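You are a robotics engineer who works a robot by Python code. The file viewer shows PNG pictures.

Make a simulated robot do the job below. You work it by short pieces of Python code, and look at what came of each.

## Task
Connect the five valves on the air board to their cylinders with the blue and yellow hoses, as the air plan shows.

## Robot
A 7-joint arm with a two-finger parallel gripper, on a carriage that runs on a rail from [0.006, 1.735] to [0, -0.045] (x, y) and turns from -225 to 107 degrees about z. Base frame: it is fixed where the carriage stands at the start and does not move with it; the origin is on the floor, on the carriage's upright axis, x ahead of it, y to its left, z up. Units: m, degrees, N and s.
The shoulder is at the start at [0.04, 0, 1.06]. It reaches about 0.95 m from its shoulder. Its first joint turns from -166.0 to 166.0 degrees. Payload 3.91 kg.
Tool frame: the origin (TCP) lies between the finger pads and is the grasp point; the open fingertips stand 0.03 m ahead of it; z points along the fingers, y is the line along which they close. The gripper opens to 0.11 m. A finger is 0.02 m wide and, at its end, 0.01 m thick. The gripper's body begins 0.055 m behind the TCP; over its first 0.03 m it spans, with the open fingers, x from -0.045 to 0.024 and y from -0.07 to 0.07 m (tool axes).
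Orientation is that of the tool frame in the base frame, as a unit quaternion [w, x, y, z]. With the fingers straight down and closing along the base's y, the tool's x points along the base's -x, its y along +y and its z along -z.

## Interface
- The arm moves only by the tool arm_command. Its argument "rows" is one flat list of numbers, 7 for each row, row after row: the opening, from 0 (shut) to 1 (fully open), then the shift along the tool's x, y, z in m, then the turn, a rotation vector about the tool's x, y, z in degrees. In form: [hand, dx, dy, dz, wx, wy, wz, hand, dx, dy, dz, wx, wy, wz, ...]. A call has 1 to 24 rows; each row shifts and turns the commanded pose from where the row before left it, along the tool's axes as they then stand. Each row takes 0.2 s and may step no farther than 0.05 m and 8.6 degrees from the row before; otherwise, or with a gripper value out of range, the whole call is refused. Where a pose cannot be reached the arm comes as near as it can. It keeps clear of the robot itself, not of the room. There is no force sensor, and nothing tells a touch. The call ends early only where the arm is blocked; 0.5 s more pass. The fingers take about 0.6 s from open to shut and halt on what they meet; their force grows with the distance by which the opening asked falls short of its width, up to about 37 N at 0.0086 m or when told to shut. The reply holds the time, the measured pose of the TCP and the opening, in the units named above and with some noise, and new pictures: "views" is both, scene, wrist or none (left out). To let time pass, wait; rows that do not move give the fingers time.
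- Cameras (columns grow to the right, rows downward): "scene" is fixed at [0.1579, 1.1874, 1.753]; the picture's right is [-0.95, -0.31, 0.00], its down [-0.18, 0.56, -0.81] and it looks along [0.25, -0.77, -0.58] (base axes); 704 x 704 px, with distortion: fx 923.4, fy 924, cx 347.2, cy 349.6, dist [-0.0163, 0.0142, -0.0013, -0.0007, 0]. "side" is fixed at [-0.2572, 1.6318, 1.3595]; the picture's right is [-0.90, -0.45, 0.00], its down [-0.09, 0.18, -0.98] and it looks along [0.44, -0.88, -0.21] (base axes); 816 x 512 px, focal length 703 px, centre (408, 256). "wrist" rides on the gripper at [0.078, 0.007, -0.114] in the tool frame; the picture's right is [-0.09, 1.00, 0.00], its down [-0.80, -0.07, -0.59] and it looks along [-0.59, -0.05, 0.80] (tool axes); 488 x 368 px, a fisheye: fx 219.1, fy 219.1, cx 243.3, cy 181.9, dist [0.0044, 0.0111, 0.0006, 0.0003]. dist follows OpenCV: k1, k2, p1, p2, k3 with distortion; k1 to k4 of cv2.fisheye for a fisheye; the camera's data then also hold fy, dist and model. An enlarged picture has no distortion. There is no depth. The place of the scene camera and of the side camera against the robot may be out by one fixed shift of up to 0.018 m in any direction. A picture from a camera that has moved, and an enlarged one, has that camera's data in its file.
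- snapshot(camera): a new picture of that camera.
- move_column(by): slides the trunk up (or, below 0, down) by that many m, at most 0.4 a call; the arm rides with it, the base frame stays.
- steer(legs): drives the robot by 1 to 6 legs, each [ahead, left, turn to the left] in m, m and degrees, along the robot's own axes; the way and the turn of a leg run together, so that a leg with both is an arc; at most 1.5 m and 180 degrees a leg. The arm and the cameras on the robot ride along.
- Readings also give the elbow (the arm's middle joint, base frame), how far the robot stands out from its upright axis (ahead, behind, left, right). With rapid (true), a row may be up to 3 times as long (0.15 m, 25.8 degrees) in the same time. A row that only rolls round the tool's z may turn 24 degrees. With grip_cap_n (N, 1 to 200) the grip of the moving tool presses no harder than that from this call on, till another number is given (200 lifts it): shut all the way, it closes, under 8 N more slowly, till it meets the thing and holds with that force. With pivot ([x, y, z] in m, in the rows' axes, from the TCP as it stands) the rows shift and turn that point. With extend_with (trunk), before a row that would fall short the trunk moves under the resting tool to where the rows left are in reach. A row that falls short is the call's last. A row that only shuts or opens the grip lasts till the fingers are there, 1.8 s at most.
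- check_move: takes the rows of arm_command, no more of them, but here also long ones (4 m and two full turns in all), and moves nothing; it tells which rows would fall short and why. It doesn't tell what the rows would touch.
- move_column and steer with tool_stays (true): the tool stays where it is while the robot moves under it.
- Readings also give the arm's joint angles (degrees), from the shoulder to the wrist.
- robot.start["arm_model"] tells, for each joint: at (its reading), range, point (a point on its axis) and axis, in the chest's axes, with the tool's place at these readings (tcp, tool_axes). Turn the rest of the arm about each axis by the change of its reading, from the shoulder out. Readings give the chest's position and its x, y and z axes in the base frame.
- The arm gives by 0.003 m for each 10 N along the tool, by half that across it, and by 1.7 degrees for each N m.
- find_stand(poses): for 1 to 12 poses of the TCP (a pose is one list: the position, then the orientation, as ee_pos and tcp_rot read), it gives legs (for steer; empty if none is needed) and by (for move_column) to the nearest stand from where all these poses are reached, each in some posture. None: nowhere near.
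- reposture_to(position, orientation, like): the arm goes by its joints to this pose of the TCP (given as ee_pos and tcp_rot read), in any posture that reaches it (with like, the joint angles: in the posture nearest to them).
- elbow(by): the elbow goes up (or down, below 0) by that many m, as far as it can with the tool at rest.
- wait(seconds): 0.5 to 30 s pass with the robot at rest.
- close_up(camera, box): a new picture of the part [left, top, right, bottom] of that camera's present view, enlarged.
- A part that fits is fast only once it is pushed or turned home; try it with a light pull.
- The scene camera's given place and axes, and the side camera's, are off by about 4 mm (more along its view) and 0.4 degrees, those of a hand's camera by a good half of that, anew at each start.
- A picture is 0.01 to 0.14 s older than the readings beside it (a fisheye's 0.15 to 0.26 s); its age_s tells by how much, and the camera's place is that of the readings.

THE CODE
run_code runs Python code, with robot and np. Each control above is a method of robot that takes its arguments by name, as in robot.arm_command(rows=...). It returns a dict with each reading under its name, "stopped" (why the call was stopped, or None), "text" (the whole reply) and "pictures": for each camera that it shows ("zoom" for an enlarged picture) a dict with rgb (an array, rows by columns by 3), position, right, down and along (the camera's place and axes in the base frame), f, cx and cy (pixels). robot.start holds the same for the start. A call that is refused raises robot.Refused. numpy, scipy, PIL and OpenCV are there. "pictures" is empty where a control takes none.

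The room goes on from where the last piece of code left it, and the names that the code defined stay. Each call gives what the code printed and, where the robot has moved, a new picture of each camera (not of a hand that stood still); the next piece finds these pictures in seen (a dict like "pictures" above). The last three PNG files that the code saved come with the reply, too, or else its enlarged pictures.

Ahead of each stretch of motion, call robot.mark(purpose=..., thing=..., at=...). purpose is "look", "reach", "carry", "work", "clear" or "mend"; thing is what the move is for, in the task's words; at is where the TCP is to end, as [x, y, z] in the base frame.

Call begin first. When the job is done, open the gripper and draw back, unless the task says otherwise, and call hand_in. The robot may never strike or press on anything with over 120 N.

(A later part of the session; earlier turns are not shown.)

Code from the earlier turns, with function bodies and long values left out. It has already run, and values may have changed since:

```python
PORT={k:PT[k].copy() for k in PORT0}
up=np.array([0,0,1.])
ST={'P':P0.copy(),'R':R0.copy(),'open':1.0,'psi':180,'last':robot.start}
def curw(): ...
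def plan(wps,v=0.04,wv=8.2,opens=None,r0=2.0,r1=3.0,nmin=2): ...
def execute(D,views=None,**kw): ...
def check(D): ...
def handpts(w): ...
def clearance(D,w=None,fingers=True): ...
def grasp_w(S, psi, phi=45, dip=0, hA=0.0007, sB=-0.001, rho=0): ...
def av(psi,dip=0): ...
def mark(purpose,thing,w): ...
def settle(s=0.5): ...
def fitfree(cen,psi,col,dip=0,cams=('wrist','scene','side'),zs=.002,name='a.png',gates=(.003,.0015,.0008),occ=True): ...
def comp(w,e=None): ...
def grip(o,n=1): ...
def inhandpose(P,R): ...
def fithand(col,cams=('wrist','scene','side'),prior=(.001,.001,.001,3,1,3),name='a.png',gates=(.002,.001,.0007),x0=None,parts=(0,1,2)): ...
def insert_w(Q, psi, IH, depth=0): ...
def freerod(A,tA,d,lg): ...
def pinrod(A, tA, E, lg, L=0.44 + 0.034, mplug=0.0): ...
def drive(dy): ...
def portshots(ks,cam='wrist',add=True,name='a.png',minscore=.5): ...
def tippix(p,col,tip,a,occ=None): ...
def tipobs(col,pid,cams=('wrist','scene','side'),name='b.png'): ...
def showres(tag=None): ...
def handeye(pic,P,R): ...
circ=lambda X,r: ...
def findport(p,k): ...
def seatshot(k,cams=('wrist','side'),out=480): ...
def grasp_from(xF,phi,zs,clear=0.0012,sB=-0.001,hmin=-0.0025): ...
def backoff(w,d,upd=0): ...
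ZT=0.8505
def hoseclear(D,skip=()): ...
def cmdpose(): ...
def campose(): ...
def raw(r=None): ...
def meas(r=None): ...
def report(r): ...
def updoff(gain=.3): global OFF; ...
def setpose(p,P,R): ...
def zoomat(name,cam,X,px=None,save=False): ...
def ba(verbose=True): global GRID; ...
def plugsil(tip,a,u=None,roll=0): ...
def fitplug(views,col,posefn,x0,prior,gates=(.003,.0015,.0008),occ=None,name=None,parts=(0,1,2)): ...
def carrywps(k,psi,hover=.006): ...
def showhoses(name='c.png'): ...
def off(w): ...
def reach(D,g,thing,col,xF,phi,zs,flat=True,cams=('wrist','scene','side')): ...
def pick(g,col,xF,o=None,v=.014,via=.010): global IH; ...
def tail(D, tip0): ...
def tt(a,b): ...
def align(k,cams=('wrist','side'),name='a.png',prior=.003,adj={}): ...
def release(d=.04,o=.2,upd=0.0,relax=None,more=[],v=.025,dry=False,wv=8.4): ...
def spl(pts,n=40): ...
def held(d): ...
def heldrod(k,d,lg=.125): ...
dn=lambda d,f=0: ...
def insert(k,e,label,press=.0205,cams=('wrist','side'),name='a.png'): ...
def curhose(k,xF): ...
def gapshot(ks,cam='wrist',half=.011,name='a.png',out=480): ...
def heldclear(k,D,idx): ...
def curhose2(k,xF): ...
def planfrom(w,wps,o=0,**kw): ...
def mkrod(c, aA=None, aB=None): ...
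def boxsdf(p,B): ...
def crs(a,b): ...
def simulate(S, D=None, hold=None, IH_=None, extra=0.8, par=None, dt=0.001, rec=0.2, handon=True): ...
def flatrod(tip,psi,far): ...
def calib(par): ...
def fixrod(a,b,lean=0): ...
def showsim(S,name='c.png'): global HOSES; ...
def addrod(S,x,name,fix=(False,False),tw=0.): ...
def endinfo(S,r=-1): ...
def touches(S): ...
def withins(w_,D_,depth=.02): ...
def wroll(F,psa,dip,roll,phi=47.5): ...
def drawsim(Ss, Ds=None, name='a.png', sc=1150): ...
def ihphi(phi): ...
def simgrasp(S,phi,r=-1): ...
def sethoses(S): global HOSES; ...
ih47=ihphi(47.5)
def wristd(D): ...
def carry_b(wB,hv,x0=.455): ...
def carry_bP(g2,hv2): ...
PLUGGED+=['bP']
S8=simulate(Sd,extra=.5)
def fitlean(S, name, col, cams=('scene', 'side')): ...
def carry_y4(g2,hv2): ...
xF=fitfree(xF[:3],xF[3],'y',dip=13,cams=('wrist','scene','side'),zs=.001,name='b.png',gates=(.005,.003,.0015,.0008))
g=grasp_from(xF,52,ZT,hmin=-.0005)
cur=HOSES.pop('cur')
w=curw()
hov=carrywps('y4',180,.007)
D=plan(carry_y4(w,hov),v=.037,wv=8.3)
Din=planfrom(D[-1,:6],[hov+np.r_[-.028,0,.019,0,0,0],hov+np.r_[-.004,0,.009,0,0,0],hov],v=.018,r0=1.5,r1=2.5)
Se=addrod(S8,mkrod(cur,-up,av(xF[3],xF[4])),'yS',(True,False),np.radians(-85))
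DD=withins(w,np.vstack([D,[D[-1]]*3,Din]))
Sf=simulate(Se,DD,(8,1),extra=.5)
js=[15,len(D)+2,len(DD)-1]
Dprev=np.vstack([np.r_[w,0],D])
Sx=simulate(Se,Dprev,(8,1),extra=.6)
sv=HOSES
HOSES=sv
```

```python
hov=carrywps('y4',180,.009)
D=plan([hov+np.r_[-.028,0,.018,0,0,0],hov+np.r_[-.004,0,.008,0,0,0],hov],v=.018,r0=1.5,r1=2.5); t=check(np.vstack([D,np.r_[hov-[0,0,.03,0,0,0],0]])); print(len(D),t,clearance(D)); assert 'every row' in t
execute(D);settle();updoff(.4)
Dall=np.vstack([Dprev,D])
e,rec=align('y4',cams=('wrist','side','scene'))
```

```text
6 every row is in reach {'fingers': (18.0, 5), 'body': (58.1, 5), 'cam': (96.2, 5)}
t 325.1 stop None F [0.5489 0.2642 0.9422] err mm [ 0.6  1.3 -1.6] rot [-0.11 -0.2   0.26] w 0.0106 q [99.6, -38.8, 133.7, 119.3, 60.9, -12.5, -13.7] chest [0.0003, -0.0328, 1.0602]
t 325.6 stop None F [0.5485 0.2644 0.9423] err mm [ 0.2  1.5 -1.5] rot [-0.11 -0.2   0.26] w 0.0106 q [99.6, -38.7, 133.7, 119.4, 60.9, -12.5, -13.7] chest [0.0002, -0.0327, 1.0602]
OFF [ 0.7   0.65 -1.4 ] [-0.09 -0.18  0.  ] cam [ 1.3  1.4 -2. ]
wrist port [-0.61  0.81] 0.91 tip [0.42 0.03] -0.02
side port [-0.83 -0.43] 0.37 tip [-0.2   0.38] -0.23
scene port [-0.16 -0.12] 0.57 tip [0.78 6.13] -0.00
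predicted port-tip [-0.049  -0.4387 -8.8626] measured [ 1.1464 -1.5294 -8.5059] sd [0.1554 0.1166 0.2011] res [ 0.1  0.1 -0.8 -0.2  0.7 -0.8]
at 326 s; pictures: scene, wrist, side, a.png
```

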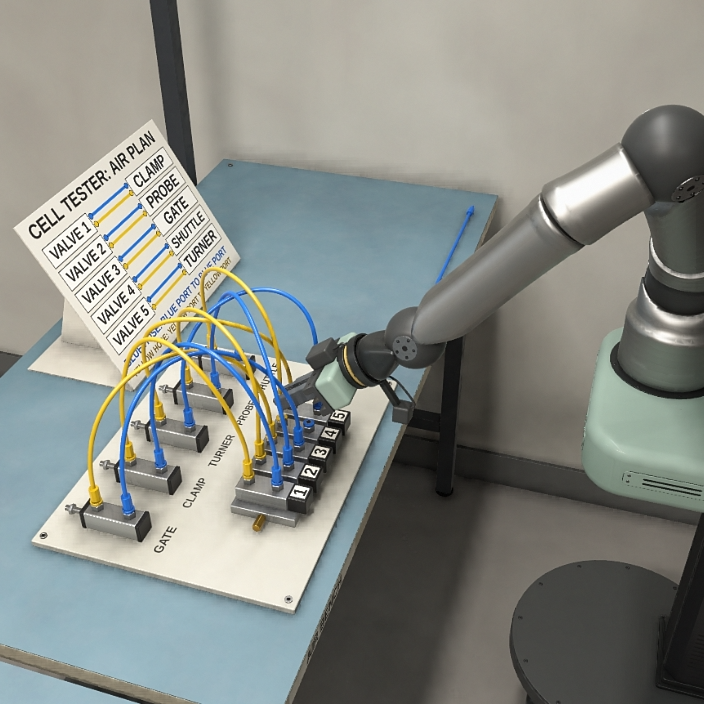

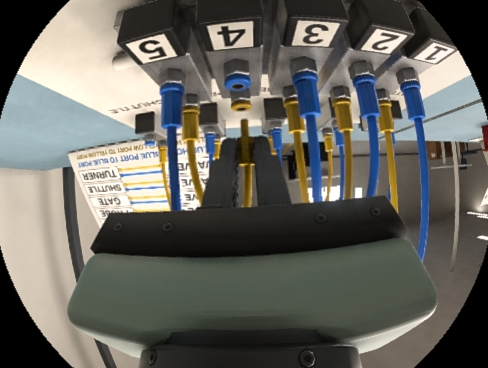

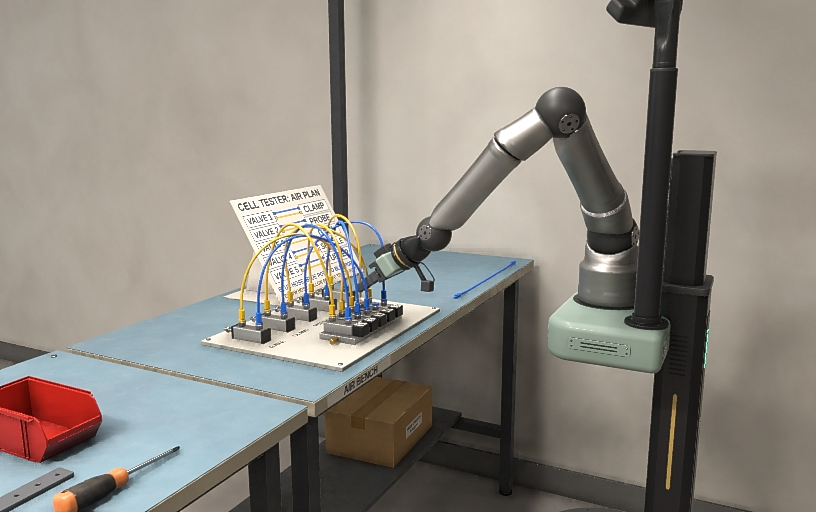

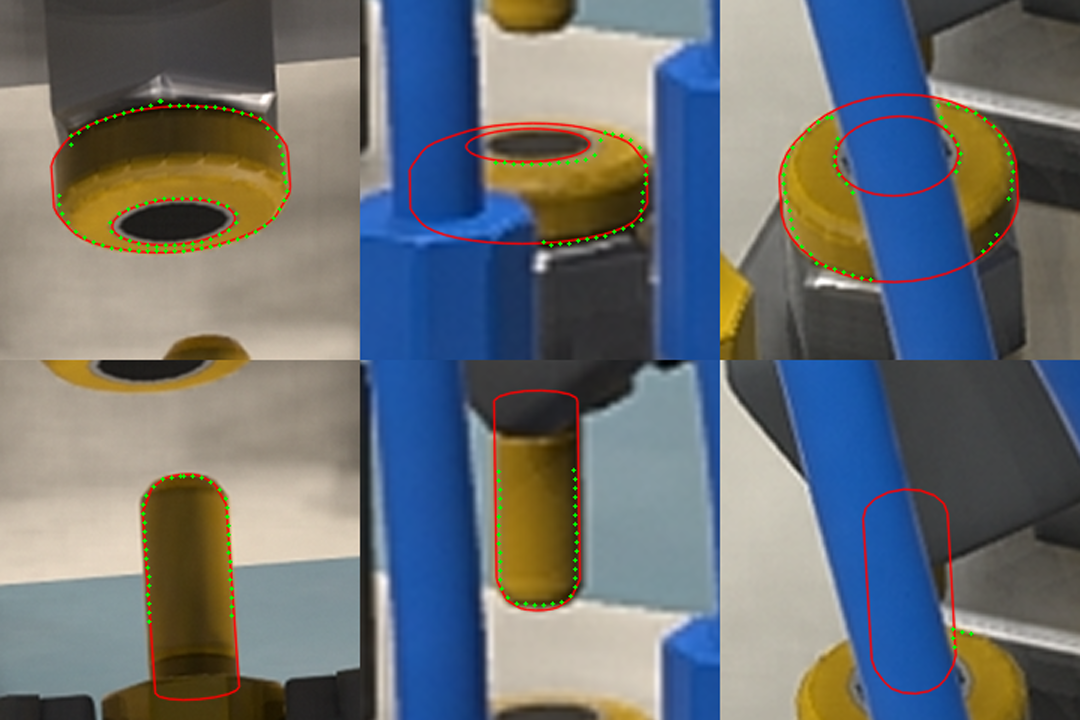

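```python
e,rec=align('y4',cams=('wrist','side'),adj={'side':[-.65,0]},name='b.png')
```

```text
wrist port [-0.61  0.81] 0.91 tip [0.41 0.03] -0.02
side port [-0.82 -0.43] 0.37 tip [-0.2   0.39] -0.24
predicted port-tip [-0.049  -0.4387 -8.8626] measured [ 0.5306 -1.5115 -8.3458] sd [0.2215 0.1173 0.2056] res [ 0. -0. -0.  0.]
at 326 s; pictures: b.png
```

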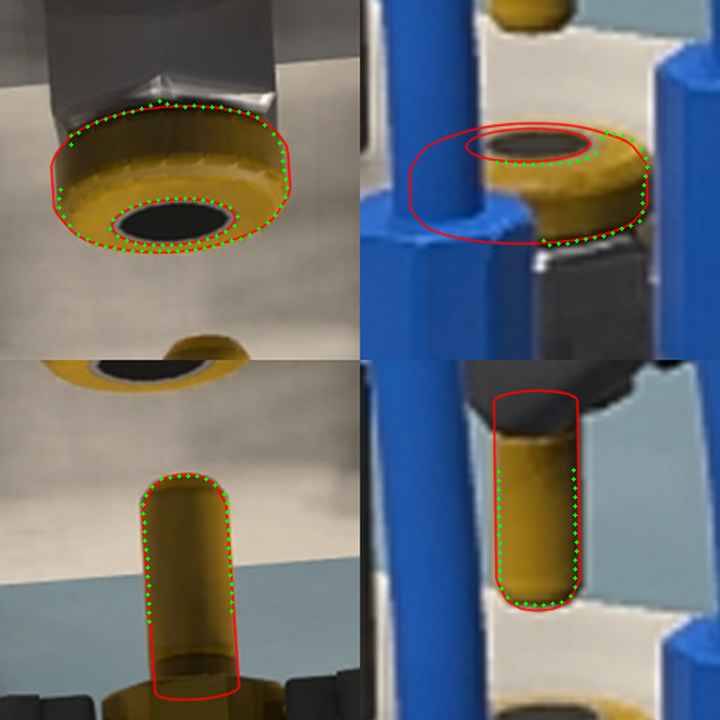

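```python
w0=insert('y4',e,'yellow hose into valve 4',press=.021)
gapshot(['y4','y3'],name='c.png')
```

```text
t 326.8 stop None F [0.5495 0.2635 0.9271] err mm [ 0.6  2.1 -1.3] rot [-0.11 -0.45  0.26] w 0.0106 q [100.5, -40.7, 134.7, 119.7, 53.6, -13.7, -5.2] chest [-0.0, -0.0328, 1.061]
t 328.4 stop None F [0.5492 0.2633 0.9202] err mm [ 0.7  1.9 -4.1] rot [ 0.04  0.11 -0.05] w 0.0106 q [99.8, -42.2, 133.6, 119.5, 50.4, -12.5, -0.6] chest [0.0004, -0.0324, 1.0602]
t 328.9 stop None F [0.5492 0.2633 0.9203] err mm [ 0.7  1.9 -4. ] rot [ 0.04  0.11 -0.05] w 0.0106 q [99.6, -42.3, 133.4, 119.5, 50.6, -12.4, -0.6] chest [0.0005, -0.0325, 1.0605]
pull deflection mm -2.5
y4 collar bottom, collar rim, shoulder 1.3, shoulder 2.8, plug top [[227.0, 55.0], [231.0, 114.0], [237.0, 194.0], [239.0, 228.0], [268.0, 645.0]]
y3 collar bottom, collar rim, shoulder 1.3, shoulder 2.8, plug top [[226.0, 56.0], [231.0, 115.0], [237.0, 195.0], [239.0, 228.0], [270.0, 645.0]]
at 329 s; pictures: scene, wrist, side, a.png, c.png
```

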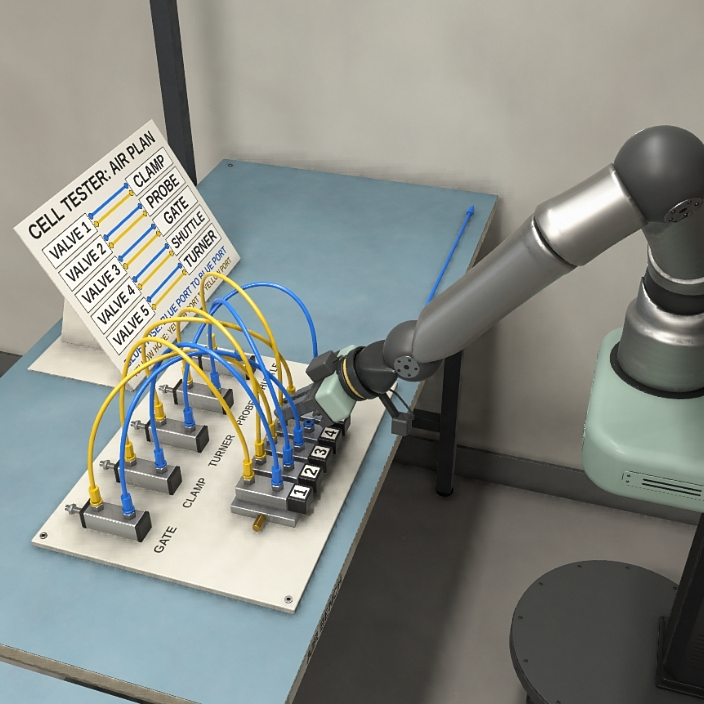

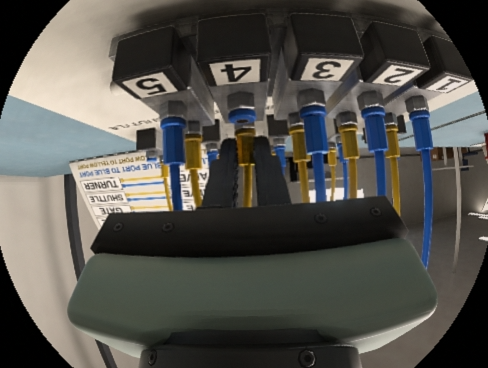

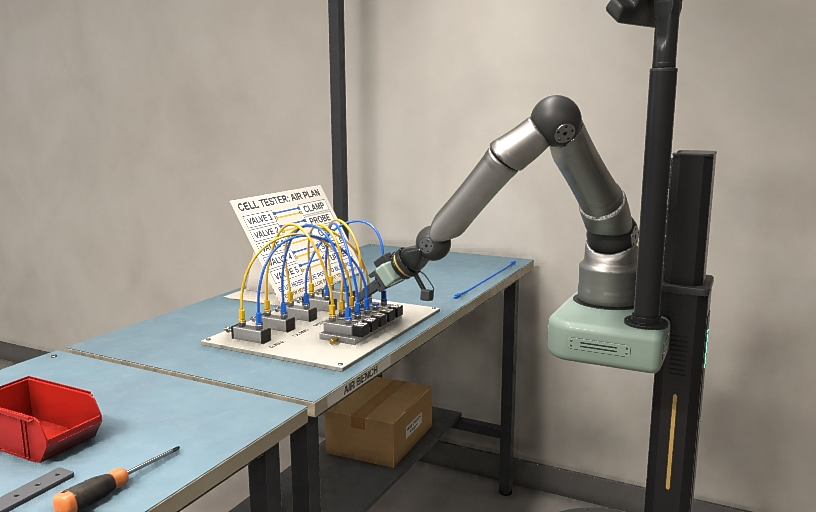

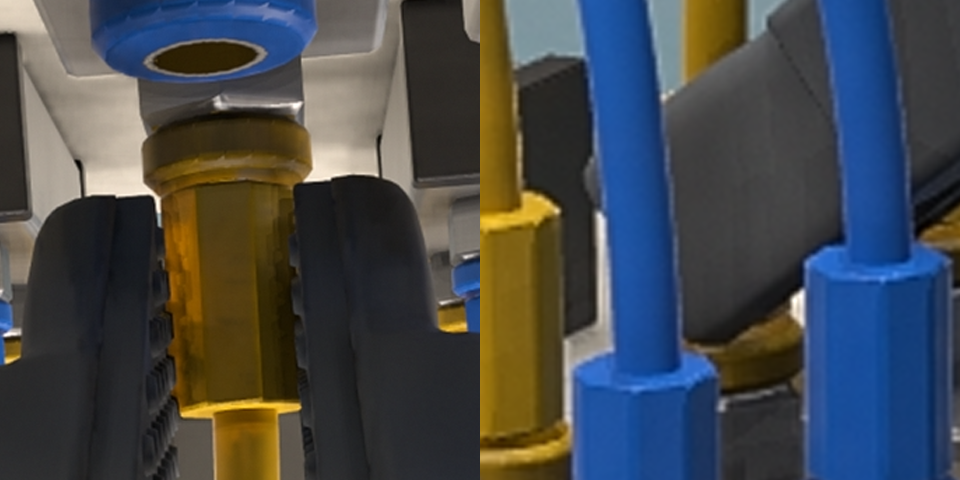

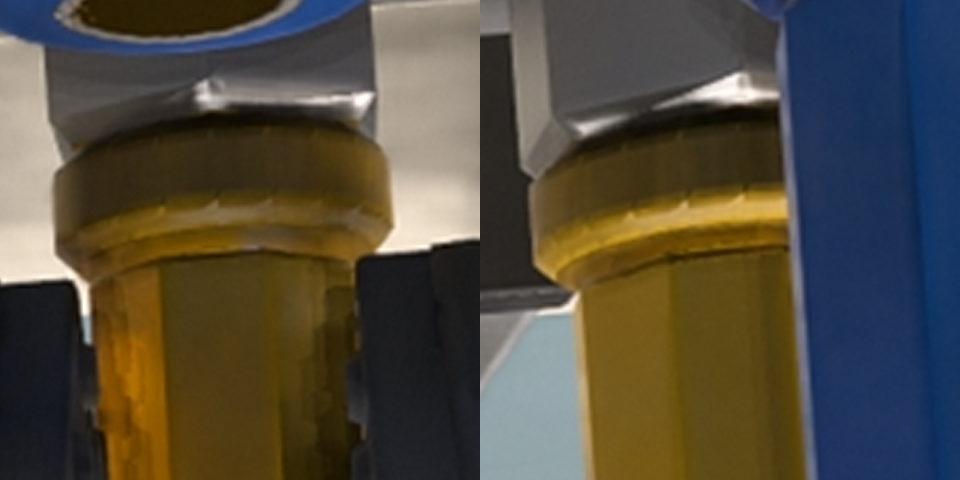

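```python
w=w0+np.r_[0,0,-.0138,0,0,0]
Dr=release(relax=w,d=.082,o=.18,v=.03,dry=True); assert 'every row' in check(Dr)
release(relax=w,d=.082,o=.18,v=.03); PLUGGED.append('y4')
DD=np.vstack([Dall]+[np.r_[w0+np.r_[0,0,-z,0,0,0],0] for z in (0,.005,.01,.0127)])
Sf=simulate(Se,DD,(8,1),extra=.6);Sf['fix'][8]=True;S9=simulate(Sf,extra=.6);showsim(S9)
xF=fitfree([.4408,-.067,.8565],91,'b',dip=0,cams=('scene','side'),zs=.0005,name='b.png',occ=False)
xF[4]=0;xF[2]=ZT+.006
g=grasp_from(xF,47,ZT,clear=.0008); pre=backoff(g,.012,.02); pre[3]+=5; print(g)
hv=insert_w(PORT['b4'],178,ih47,-.007)
def carry_b4(wB,hv): return [wB+np.r_[.001,.003,.03,2,-6,0],[.447,.01,.95,120,10,0],[.452,.11,.985,158,-28,0],[.459,.22,.985,177,-47,0],hv+np.r_[-.024,0,.026,0,0,0],hv+np.r_[0,0,.013,0,0,0],hv]
D2=planfrom(g,carry_b4(g,hv),v=.035,wv=8.4)
cands={'a':[[.463,.22,.985,176,-49,0],[.452,.11,.985,158,-28,0],[.445,-.005,.95,120,12,0],pre],
 'b':[[.463,.22,.985,180,-52,0],[.452,.10,.985,172,-42,0],[.445,-.01,.95,128,0,0],pre],
 'c':[[.463,.22,.985,180,-48,0],[.452,.10,.985,172,-20,0],[.445,-.01,.95,128,18,0],pre]}
for nm,wps in cands.items():
    D=plan(wps,v=.04,wv=8.5,r0=2,r1=2.5); print(nm,len(D),check(np.vstack([D,np.r_[g,.18]])),clearance(D),hoseclear(D)); print('   with carry:',check(np.vstack([D,np.r_[g,.18],D2])))
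```

```text
7 every row is in reach {'fingers': (16.2, 0), 'body': (89.5, 0), 'cam': (115.4, 0)} {'bGf': (19, 0), 'yGf': (36, 0), 'yTf': (32, 0), 'bTf': (17, 0)}
t 330.7 stop None F [0.4837 0.2628 0.9695] err mm [-0.2  1.5 -2.1] rot [ 0.35 -0.3   0.1 ] w 0.02 q [77.5, -40.5, 114.4, 127.6, 58.8, -5.3, -4.4] chest [0.0003, -0.0327, 1.0607]
plug centre [ 0.4412 -0.0648  0.8564] psi,dip,roll [88.3757  0.809  -2.4844] sd [0.8153 1.8697 0.4689] [0.7173 0.5492 3.2138]
hA 0.8
[ 0.4413 -0.0632  0.8581 88.3757 43.      0.    ]
a 19 would fall short: row 8, 9, 10, 11, 12, 13, 14, 15, 16, 17, 18, 19, 20 (row 8: joint 3, 5 at its end (1 is at the shoulder); short by 0.01 m and 4.0 degrees; another posture of the arm reaches the last pose; with extend_with the robot looks for a place from which the rows are in reach) {'fingers': (29.6, 18), 'body': (71.5, 18), 'cam': (154.8, 0)} {'bTf': (26, 0)}
   with carry: would fall short: row 21 (row 21: the arm would meet the robot's body; short by 0.033 m and 9.0 degrees; another posture of the arm reaches the last pose; with extend_with the robot looks for a place from which the rows are in reach)
b 21 every row is in reach {'fingers': (29.6, 20), 'body': (71.5, 20), 'cam': (154.0, 0)} {'bTf': (26, 0)}
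   with carry: would fall short: row 21 (row 21: the arm would meet the robot's body; short by 0.017 m and 5.0 degrees; another posture of the arm reaches the last pose; with extend_with the robot looks for a place from which the rows are in reach)
c 19 every row is in reach {'fingers': (29.6, 18), 'body': (71.5, 18), 'cam': (155.6, 0)} {'bTf': (26, 0)}
   with carry: would fall short: row 21 (row 21: the arm would meet the robot's body; short by 0.036 m and 10.0 degrees; another posture of the arm reaches the last pose; with extend_with the robot looks for a place from which the rows are in reach)
at 331 s; pictures: scene, wrist, side, c.png, b.png
```

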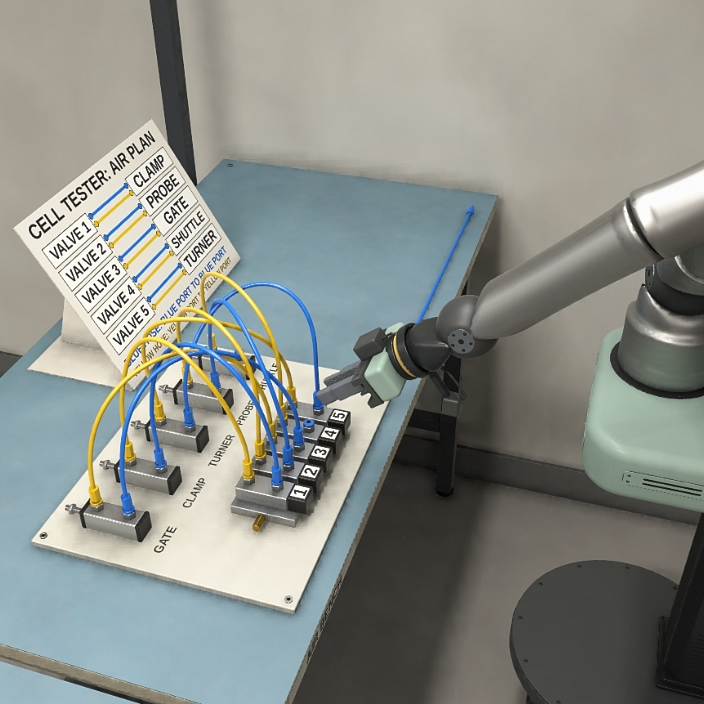

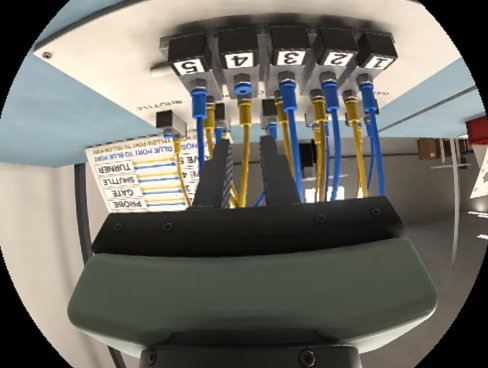

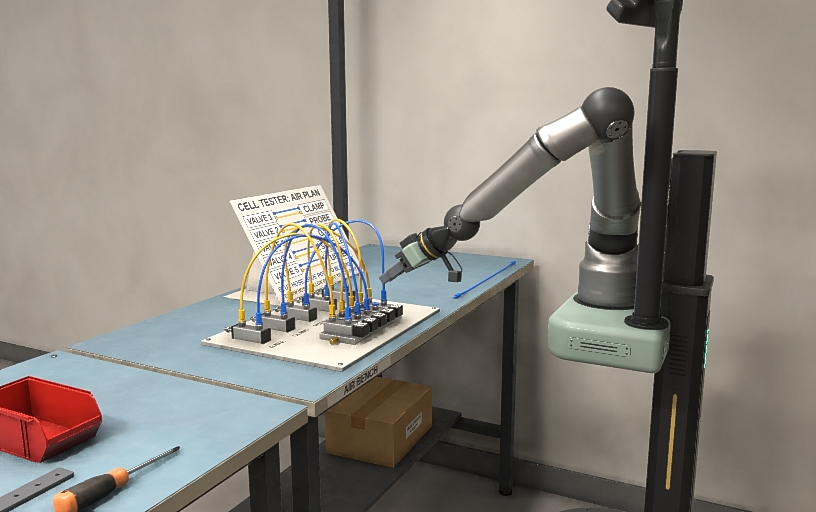

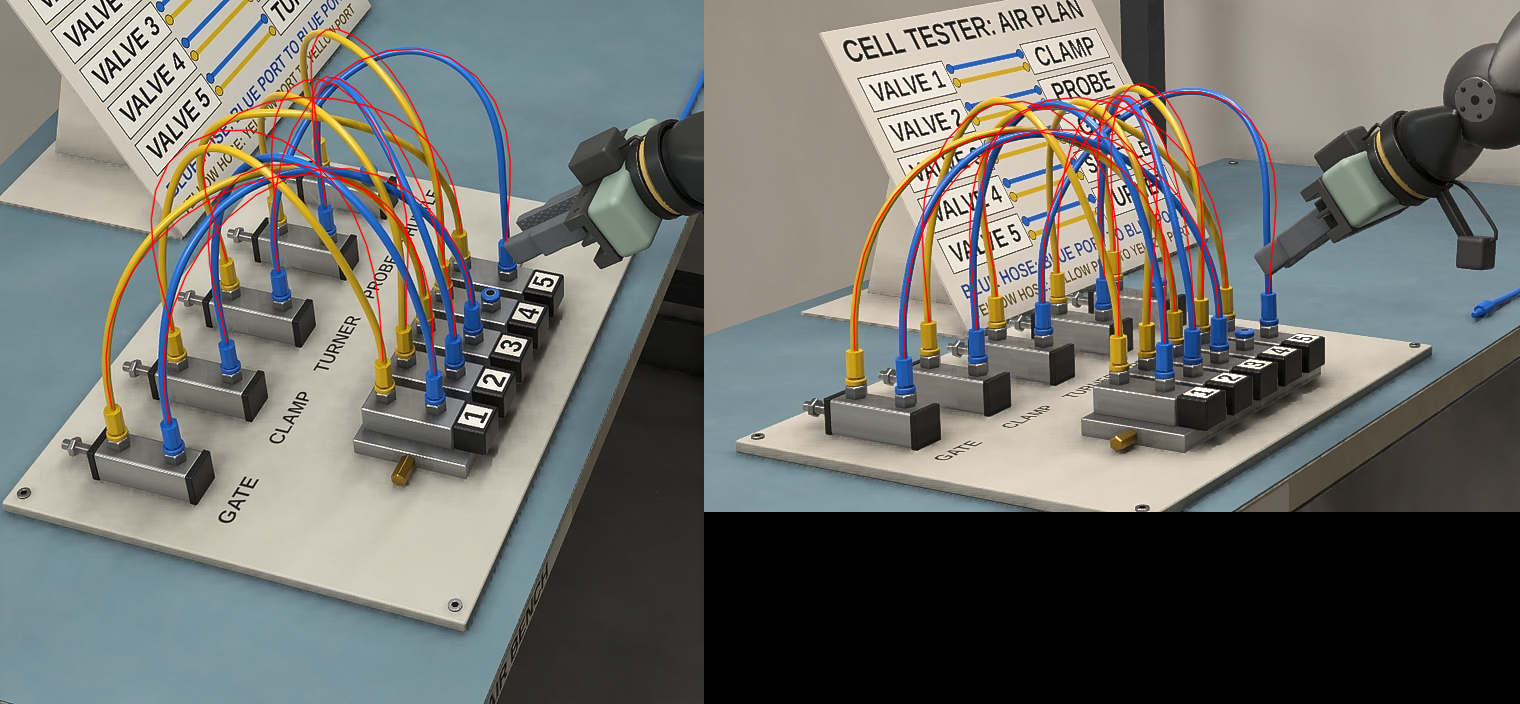

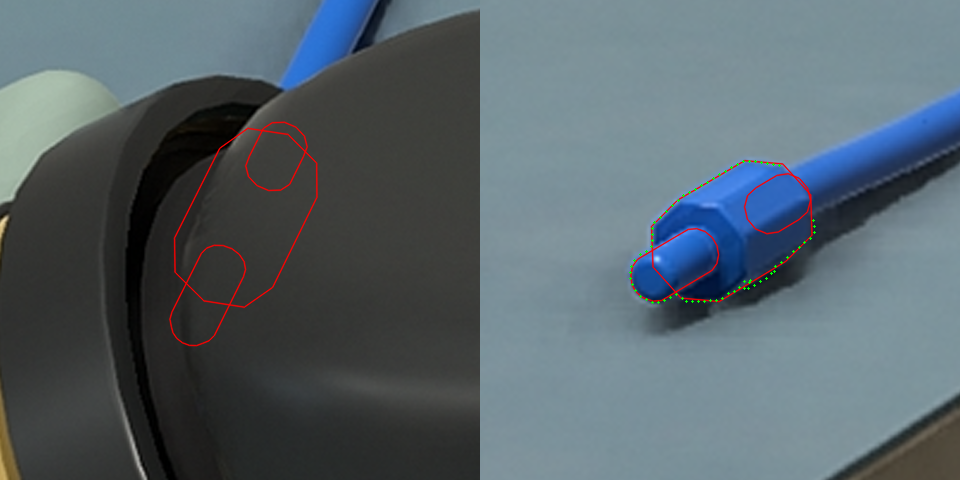

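```python
print(ST['last']['elbow'],ST['last']['stands out'])
xF[:2]=[.4410,-.0658];xF[3]=90; g=grasp_from(xF,47,ZT,clear=.0008); pre=backoff(g,.012,.02); pre[3]+=5
def sub(D,n): return D[np.unique(np.round(np.linspace(0,len(D)-1,n+1)[1:]).astype(int))]
cands={'b':[[.463,.22,.985,180,-52,0],[.452,.10,.985,172,-42,0],[.445,-.01,.95,128,0,0],pre],
 'c':[[.465,.22,.985,180,-48,0],[.46,.10,.985,172,-20,0],[.447,-.01,.95,128,18,0],pre],
 'd':[[.468,.22,.985,184,-50,0],[.475,.09,.985,178,-32,0],[.46,-.015,.95,132,8,0],pre],
 'e':[[.468,.22,.985,176,-50,0],[.47,.11,.985,148,-42,0],[.455,-.005,.95,112,-2,0],pre]}
def cb(wB,hv,x1,ps,th,x2): return [wB+np.r_[.003,.003,.03,2,-6,0],[(wB[0]+x1)/2+.003,.01,.95,90+(ps-90)*.45,43+(th-43)*.45,0],[x1,.11,.985,ps,th,0],[x2,.22,.982,177,-46,0],hv+np.r_[-.02,0,.024,0,0,0],hv+np.r_[0,0,.013,0,0,0],hv]
RD_={nm:plan(wps,v=.04,wv=8.5,r0=2,r1=2.5) for nm,wps in cands.items()}
for nm,D in RD_.items():
    print(nm,len(D),check(np.vstack([D,np.r_[g,.18]]))[:90],hoseclear(D))
    for c in [(.452,158,-28,.459),(.475,158,-28,.472),(.475,175,-22,.472),(.475,172,-42,.472),(.47,140,-35,.472)]:
        D2=planfrom(g,cb(g,hv,*c),v=.035,wv=8.4); print('    ',c,check(np.vstack([sub(D,10),np.r_[g,.18],sub(D2,13)]))[:110])
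```

```text
[0.0207, 0.2278, 1.3401] [0.49, 0.209, 1.979, 0.222]
hA 0.8
b 20 every row is in reach {'bTf': (26, 0)}
     (0.452, 158, -28, 0.459) would fall short: row 21 (row 21: the arm would meet the robot's body; short by 0.028 m and 7.0 degrees; anoth
     (0.475, 158, -28, 0.472) every row is in reach
     (0.475, 175, -22, 0.472) every row is in reach
     (0.475, 172, -42, 0.472) every row is in reach
     (0.47, 140, -35, 0.472) every row is in reach
c 19 every row is in reach {'bTf': (25, 0)}
     (0.452, 158, -28, 0.459) would fall short: row 20 (row 20: the arm would meet the robot's body; short by 0.006 m and 2.0 degrees; anoth
     (0.475, 158, -28, 0.472) every row is in reach
     (0.475, 175, -22, 0.472) every row is in reach
     (0.475, 172, -42, 0.472) every row is in reach
     (0.47, 140, -35, 0.472) would fall short: row 20, 21, 22, 23, 24 (row 20: the arm would meet the robot's body; short by 0.01 m and 5.0
d 20 every row is in reach {'bTf': (25, 0)}
     (0.452, 158, -28, 0.459) would fall short: row 20, 21, 22, 23, 24 (row 20: the arm would meet the robot's body; short by 0.007 m and 2.
     (0.475, 158, -28, 0.472) every row is in reach
     (0.475, 175, -22, 0.472) every row is in reach
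     (0.475, 172, -42, 0.472) would fall short: row 22 (row 22: the arm would meet the robot's body; short by 0.007 m and 0.0 degrees; anoth
     (0.47, 140, -35, 0.472) would fall short: row 20, 21, 22, 23, 24 (row 20: the arm would meet the robot's body; short by 0.01 m and 5.0
e 19 would fall short: row 10, 11, 12, 13, 14, 15, 16, 17, 18 (row 10: joint 3, 5 at its end (1 {'bTf': (25, 0)}
     (0.452, 158, -28, 0.459) would fall short: row 21 (row 21: the arm would meet the robot's body; short by 0.029 m and 7.0 degrees; anoth
     (0.475, 158, -28, 0.472) every row is in reach
     (0.475, 175, -22, 0.472) every row is in reach
     (0.475, 172, -42, 0.472) every row is in reach
     (0.47, 140, -35, 0.472) every row is in reach
at 331 s; pictures: scene, wrist, side
```

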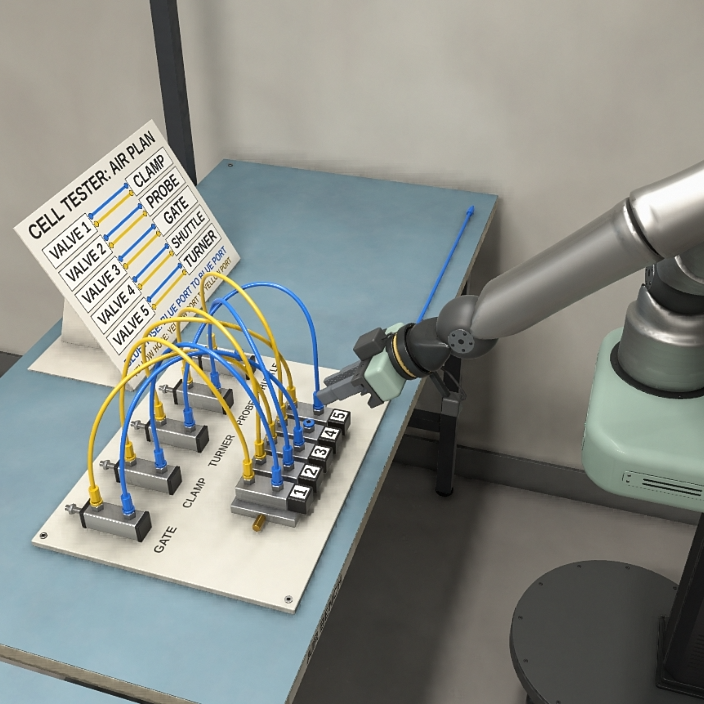

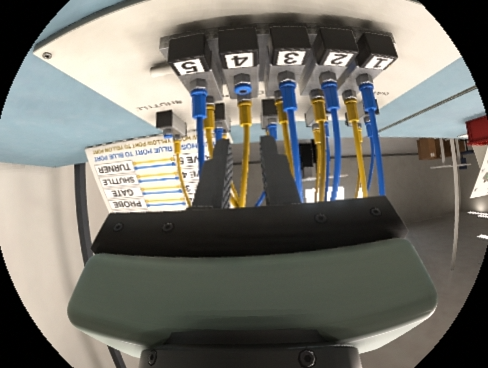

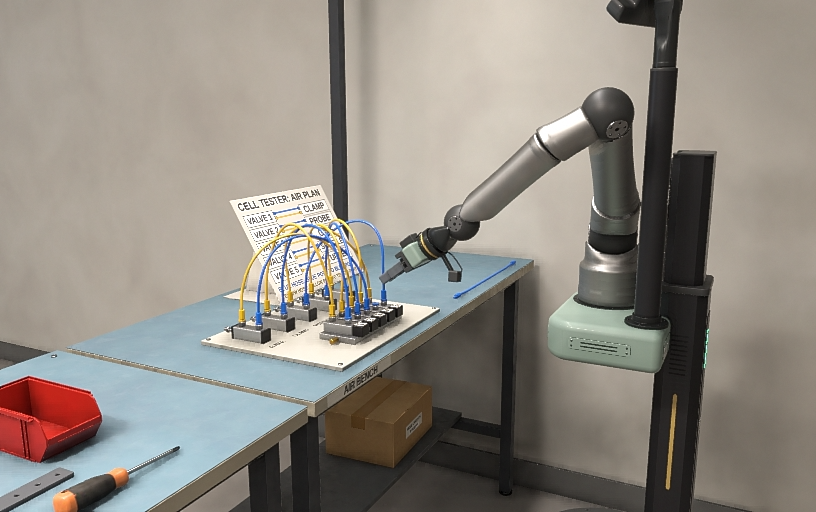

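```python
g3=grasp_w(np.array([.541,-.115,.856]),283,47,14,hA=0);pre3=backoff(g3,.012,.02);hv3=insert_w(PORT['bS'],265,ih47,-.007)
def carry_bS(g2,hv2): return [g2+np.r_[0,.008,.035,0,-8,0],[.55,-.08,.98,275,-15,0],[.61,.005,1.035,268,-44,0],[.665,.085,1.015,265,-47.5,0],hv2+np.r_[0,-.008,.035,0,0,0],hv2+np.r_[0,0,.012,0,0,0],hv2]
D4=planfrom(g3,carry_bS(g3,hv3),v=.035,wv=8.4);b0=backoff(hv-np.r_[0,0,.02,0,0,0],.045)
for nm in 'cb':
  for c in [(.475,175,-22,.472),(.475,160,-28,.472)]:
    D2=planfrom(g,cb(g,hv,*c),v=.035,wv=8.4)
    for th in (-14,-30,-44):
        D3=planfrom(b0,[[.465,.205,.975,192,-46+(th+44)*.3,0],[.468,.085,.99,228,th,0],[.505,-.05,.97,266,(th+26)/2+5,0],pre3],v=.04,wv=8.4)
        print(nm,c,th,check(np.vstack([sub(RD_[nm],6),sub(D2,8),sub(D3,7),sub(D4,3)]))[:130])
```

```text
c (0.475, 175, -22, 0.472) -14 every row is in reach
c (0.475, 175, -22, 0.472) -30 would fall short: row 16 (row 16: joint 3 at its end (1 is at the shoulder); short by 0.053 m and 16.0 degrees; another posture of
c (0.475, 175, -22, 0.472) -44 every row is in reach
c (0.475, 160, -28, 0.472) -14 every row is in reach
c (0.475, 160, -28, 0.472) -30 would fall short: row 16 (row 16: joint 3 at its end (1 is at the shoulder); short by 0.053 m and 16.0 degrees; another posture of
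c (0.475, 160, -28, 0.472) -44 every row is in reach
b (0.475, 175, -22, 0.472) -14 every row is in reach
b (0.475, 175, -22, 0.472) -30 would fall short: row 16 (row 16: joint 3 at its end (1 is at the shoulder); short by 0.053 m and 16.0 degrees; another posture of
b (0.475, 175, -22, 0.472) -44 every row is in reach
b (0.475, 160, -28, 0.472) -14 every row is in reach
b (0.475, 160, -28, 0.472) -30 would fall short: row 16 (row 16: joint 3 at its end (1 is at the shoulder); short by 0.053 m and 16.0 degrees; another posture of
b (0.475, 160, -28, 0.472) -44 every row is in reach
at 331 s; pictures: scene, wrist, side
```

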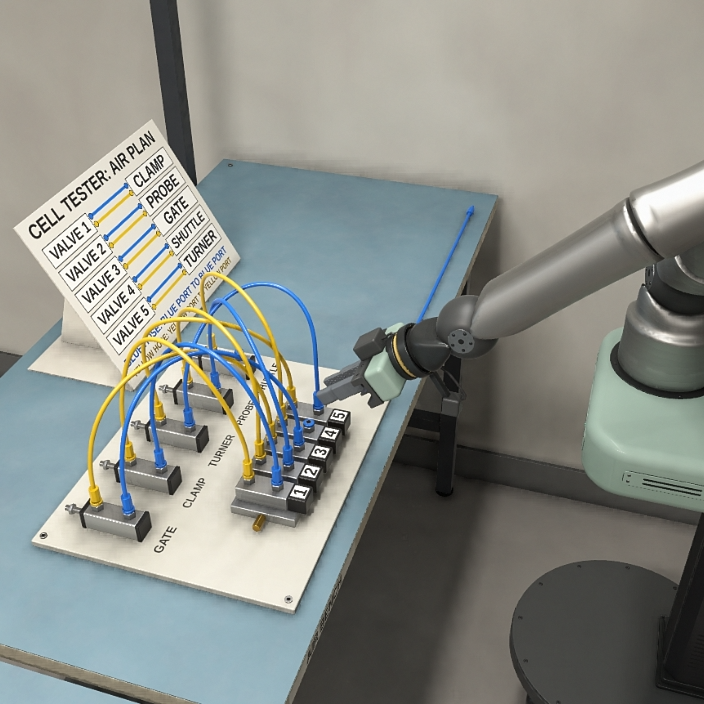

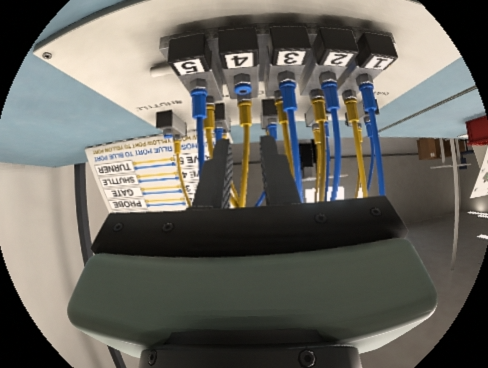

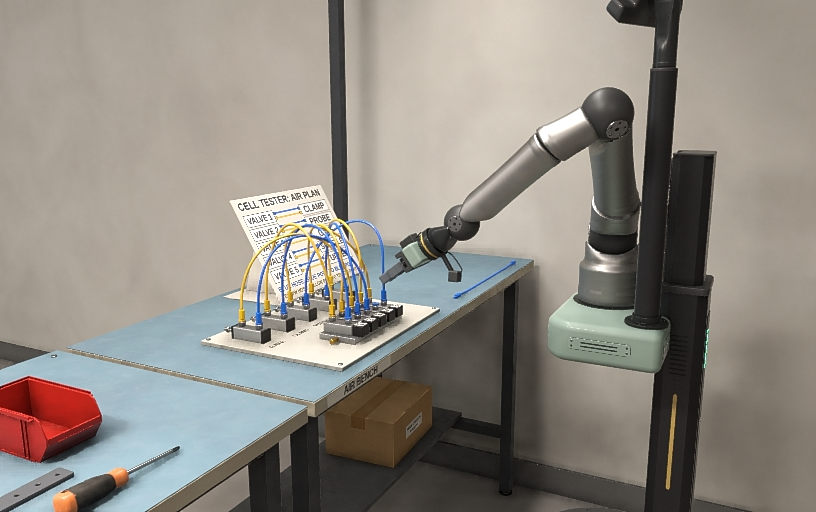

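```python
D=RD_['c']; t=check(np.vstack([D,np.r_[g,.18]])); assert 'every row' in t
xF,g=reach(D,g,'blue hose','b',xF,47,ZT); print(g, ST['last']['elbow'])
```

```text
t 334.9 stop None F [ 0.4418 -0.0694  0.8847] err mm [ 0.8  2.9 -2.2] rot [-0.07 -0.05 -0.23] w 0.02 q [159.8, -54.1, 120.3, 115.5, 69.7, 94.1, 7.3] chest [-0.0005, -0.0327, 1.0603]
t 335.4 stop None F [ 0.4422 -0.0696  0.8848] err mm [ 1.2  2.7 -2.1] rot [-0.07 -0.2  -0.29] w 0.02 q [159.8, -54.1, 120.3, 115.5, 69.6, 94.1, 7.2] chest [-0.0004, -0.0328, 1.0603]
OFF [ 0.89  0.96 -1.74] [-0.09 -0.19 -0.08] cam [ 1.8  0.2 -3.3]
plug centre [ 0.4419 -0.0666  0.8559] psi,dip,roll [89.3608  0.7035 -0.0512] sd [0.1902 0.2886 0.2326] [0.2438 0.4127 1.8046]
hA 0.8
[ 0.4419 -0.0649  0.8581 89.3608 43.      0.    ] [0.3494, 0.0447, 1.2675]
at 335 s; pictures: scene, wrist, side, b.png
```

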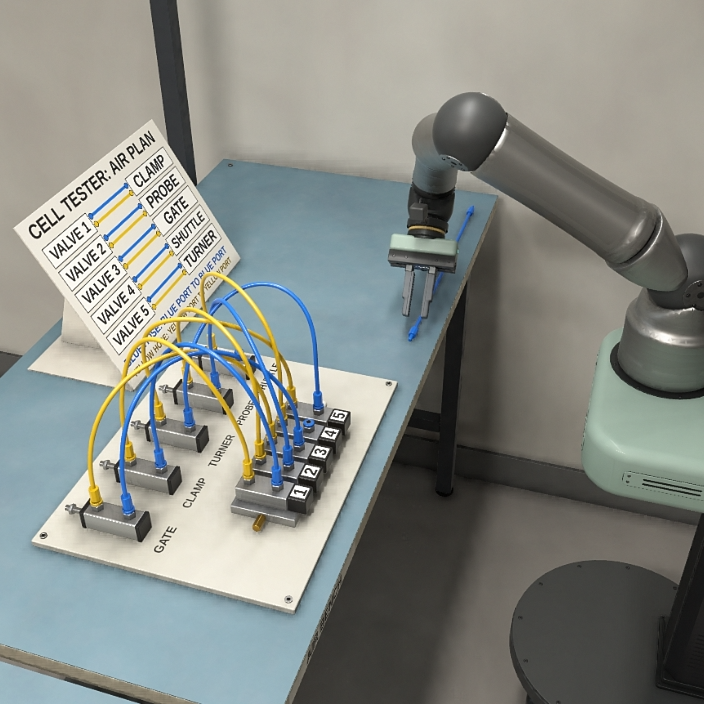

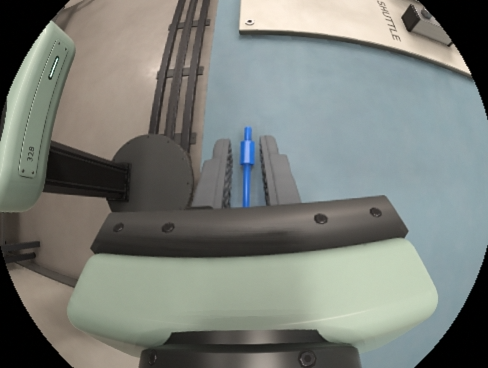

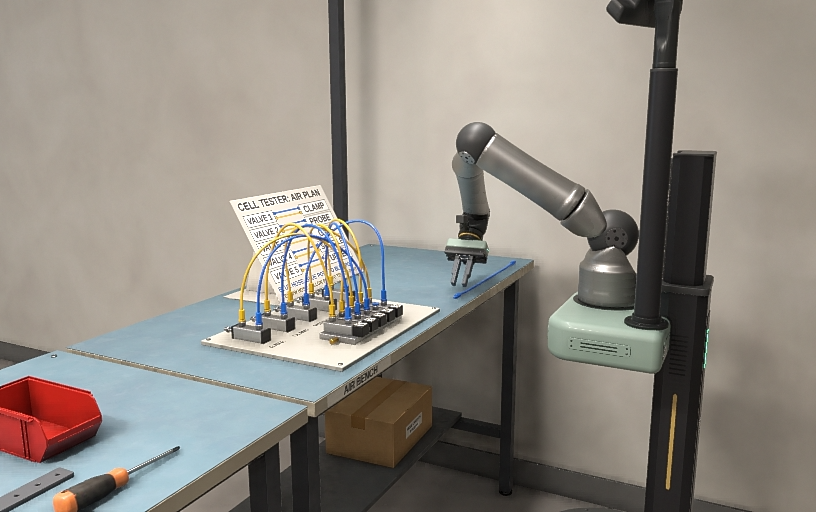

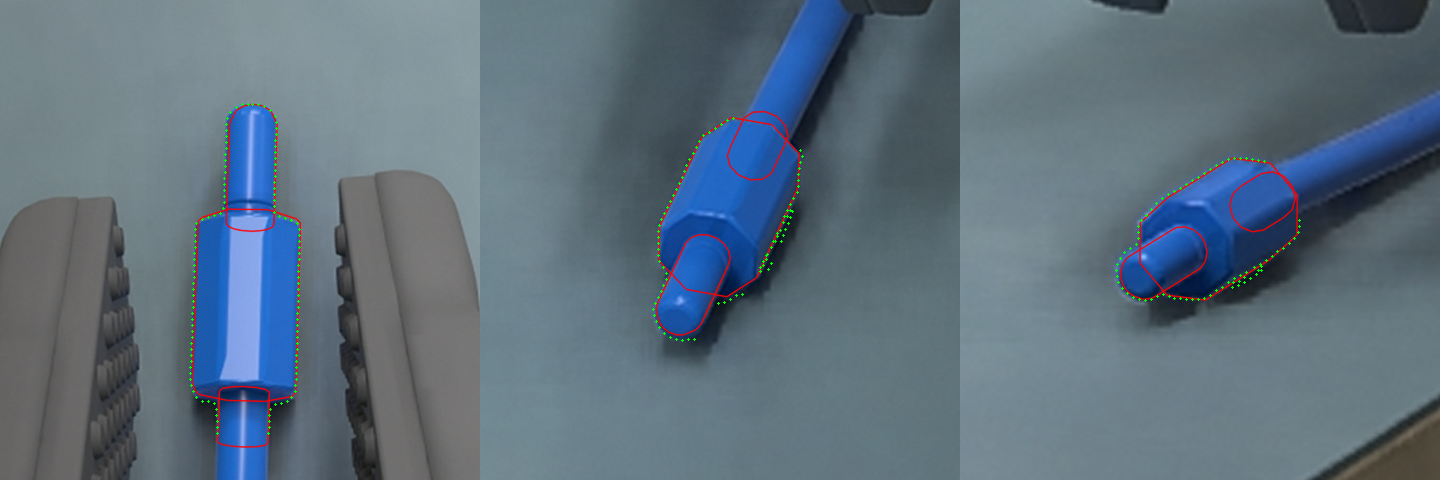

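```python
g[:3]-=av(g[3])*.0005; g[2]+=.0002
t=check(np.array([np.r_[backoff(off(g),.004,.007),.18],np.r_[off(g),.18]]));assert 'every row' in t,t
pick(g,'b',xF)
w=curw(); hov=carrywps('b4',178,.007); opts={}
for c in [(.475,158,-28,.472),(.475,175,-22,.472),(.475,168,-25,.472),(.475,172,-42,.472),(.47,166,-22,.467)]:
    D=plan(cb(w,hov,*c),v=.034,wv=8.4,r1=5);opts[c]=D
    t=check(np.vstack([D[:-1],np.r_[hov-[0,0,.028,0,0,0],0]]))
    S=simulate(addrod(S9,flatrod((.442,-.0426),89.4,(.4384,-.546)),'bS'),withins(w,D),(9,0),extra=.4) if 'every' in t else None
    print(c,len(D),t[:100],clearance(D[3:]),hoseclear(D),S and (endinfo(S),touches(S)))
```

```text
t 336.8 stop None F [ 0.4422 -0.0644  0.8567] err mm [ 1.1  2.  -3.3] rot [-0.03 -0.16 -0.29] w 0.0106 q [158.4, -58.9, 119.3, 118.5, 77.2, 94.7, 6.8] chest [-0.0003, -0.033, 1.0598]
t 337.3 stop None F [ 0.4422 -0.0644  0.8568] err mm [ 1.1  2.  -3.2] rot [-0.03 -0.16 -0.29] w 0.0106 q [158.4, -58.9, 119.3, 118.5, 77.2, 94.7, 6.8] chest [-0.0003, -0.033, 1.0598]
OFF [ 0.86  0.97 -1.98] [-0.08 -0.19 -0.13] cam [ 0.4 -0.5 -2.6]
expected [-1.9058 -0.0912 30.3398] [47.0796  0.      0.    ]
in hand [-1.4171 -0.1898 30.3452] [47.8005 -0.5314 -0.0091] sd [0.2707 0.0909 0.5457] [0.8466 0.2508 1.9956] tip [ 0.4419 -0.0422  0.8571] axis [0.0041 0.9999 0.0126]
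(0.475, 158, -28, 0.472) 22 every row is in reach {'fingers': (17.6, 18), 'body': (88.4, 18), 'cam': (122.0, 18)} {'bGf': (22, 20), 'yTf': (39, 19), 'bTf': (21, 21), 'ySf': (32, 20)} ([0.551, -0.136, 0.853, 281.082, 14.249, -85.061], {})
(0.475, 175, -22, 0.472) 23 every row is in reach {'fingers': (17.6, 19), 'body': (88.4, 19), 'cam': (122.0, 19)} {'bGf': (22, 21), 'yTf': (39, 20), 'bTf': (21, 22), 'ySf': (32, 21)} ([0.579, -0.13, 0.853, 288.573, 14.273, -85.01], {})
(0.475, 168, -25, 0.472) 23 every row is in reach {'fingers': (17.6, 19), 'body': (88.4, 19), 'cam': (122.0, 19)} {'bGf': (22, 21), 'yTf': (39, 20), 'bTf': (21, 22), 'ySf': (32, 21)} ([0.567, -0.133, 0.853, 285.185, 14.279, -84.796], {})
(0.475, 172, -42, 0.472) 24 every row is in reach {'fingers': (17.6, 20), 'body': (88.4, 20), 'cam': (122.0, 20)} {'bGf': (22, 22), 'yTf': (39, 21), 'bTf': (21, 23), 'ySf': (32, 22)} ([0.539, -0.138, 0.853, 277.89, 14.212, -84.672], {})
(0.47, 166, -22, 0.467) 23 would fall short: row 18 (row 18: the arm would meet the robot's body; short by 0.01 m and 1.0 degre {'fingers': (17.6, 19), 'body': (88.4, 19), 'cam': (122.0, 19)} {'bGf': (22, 21), 'yTf': (39, 20), 'bTf': (21, 22), 'ySf': (32, 21)} None
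at 337 s; pictures: scene, wrist, side, a.png
```

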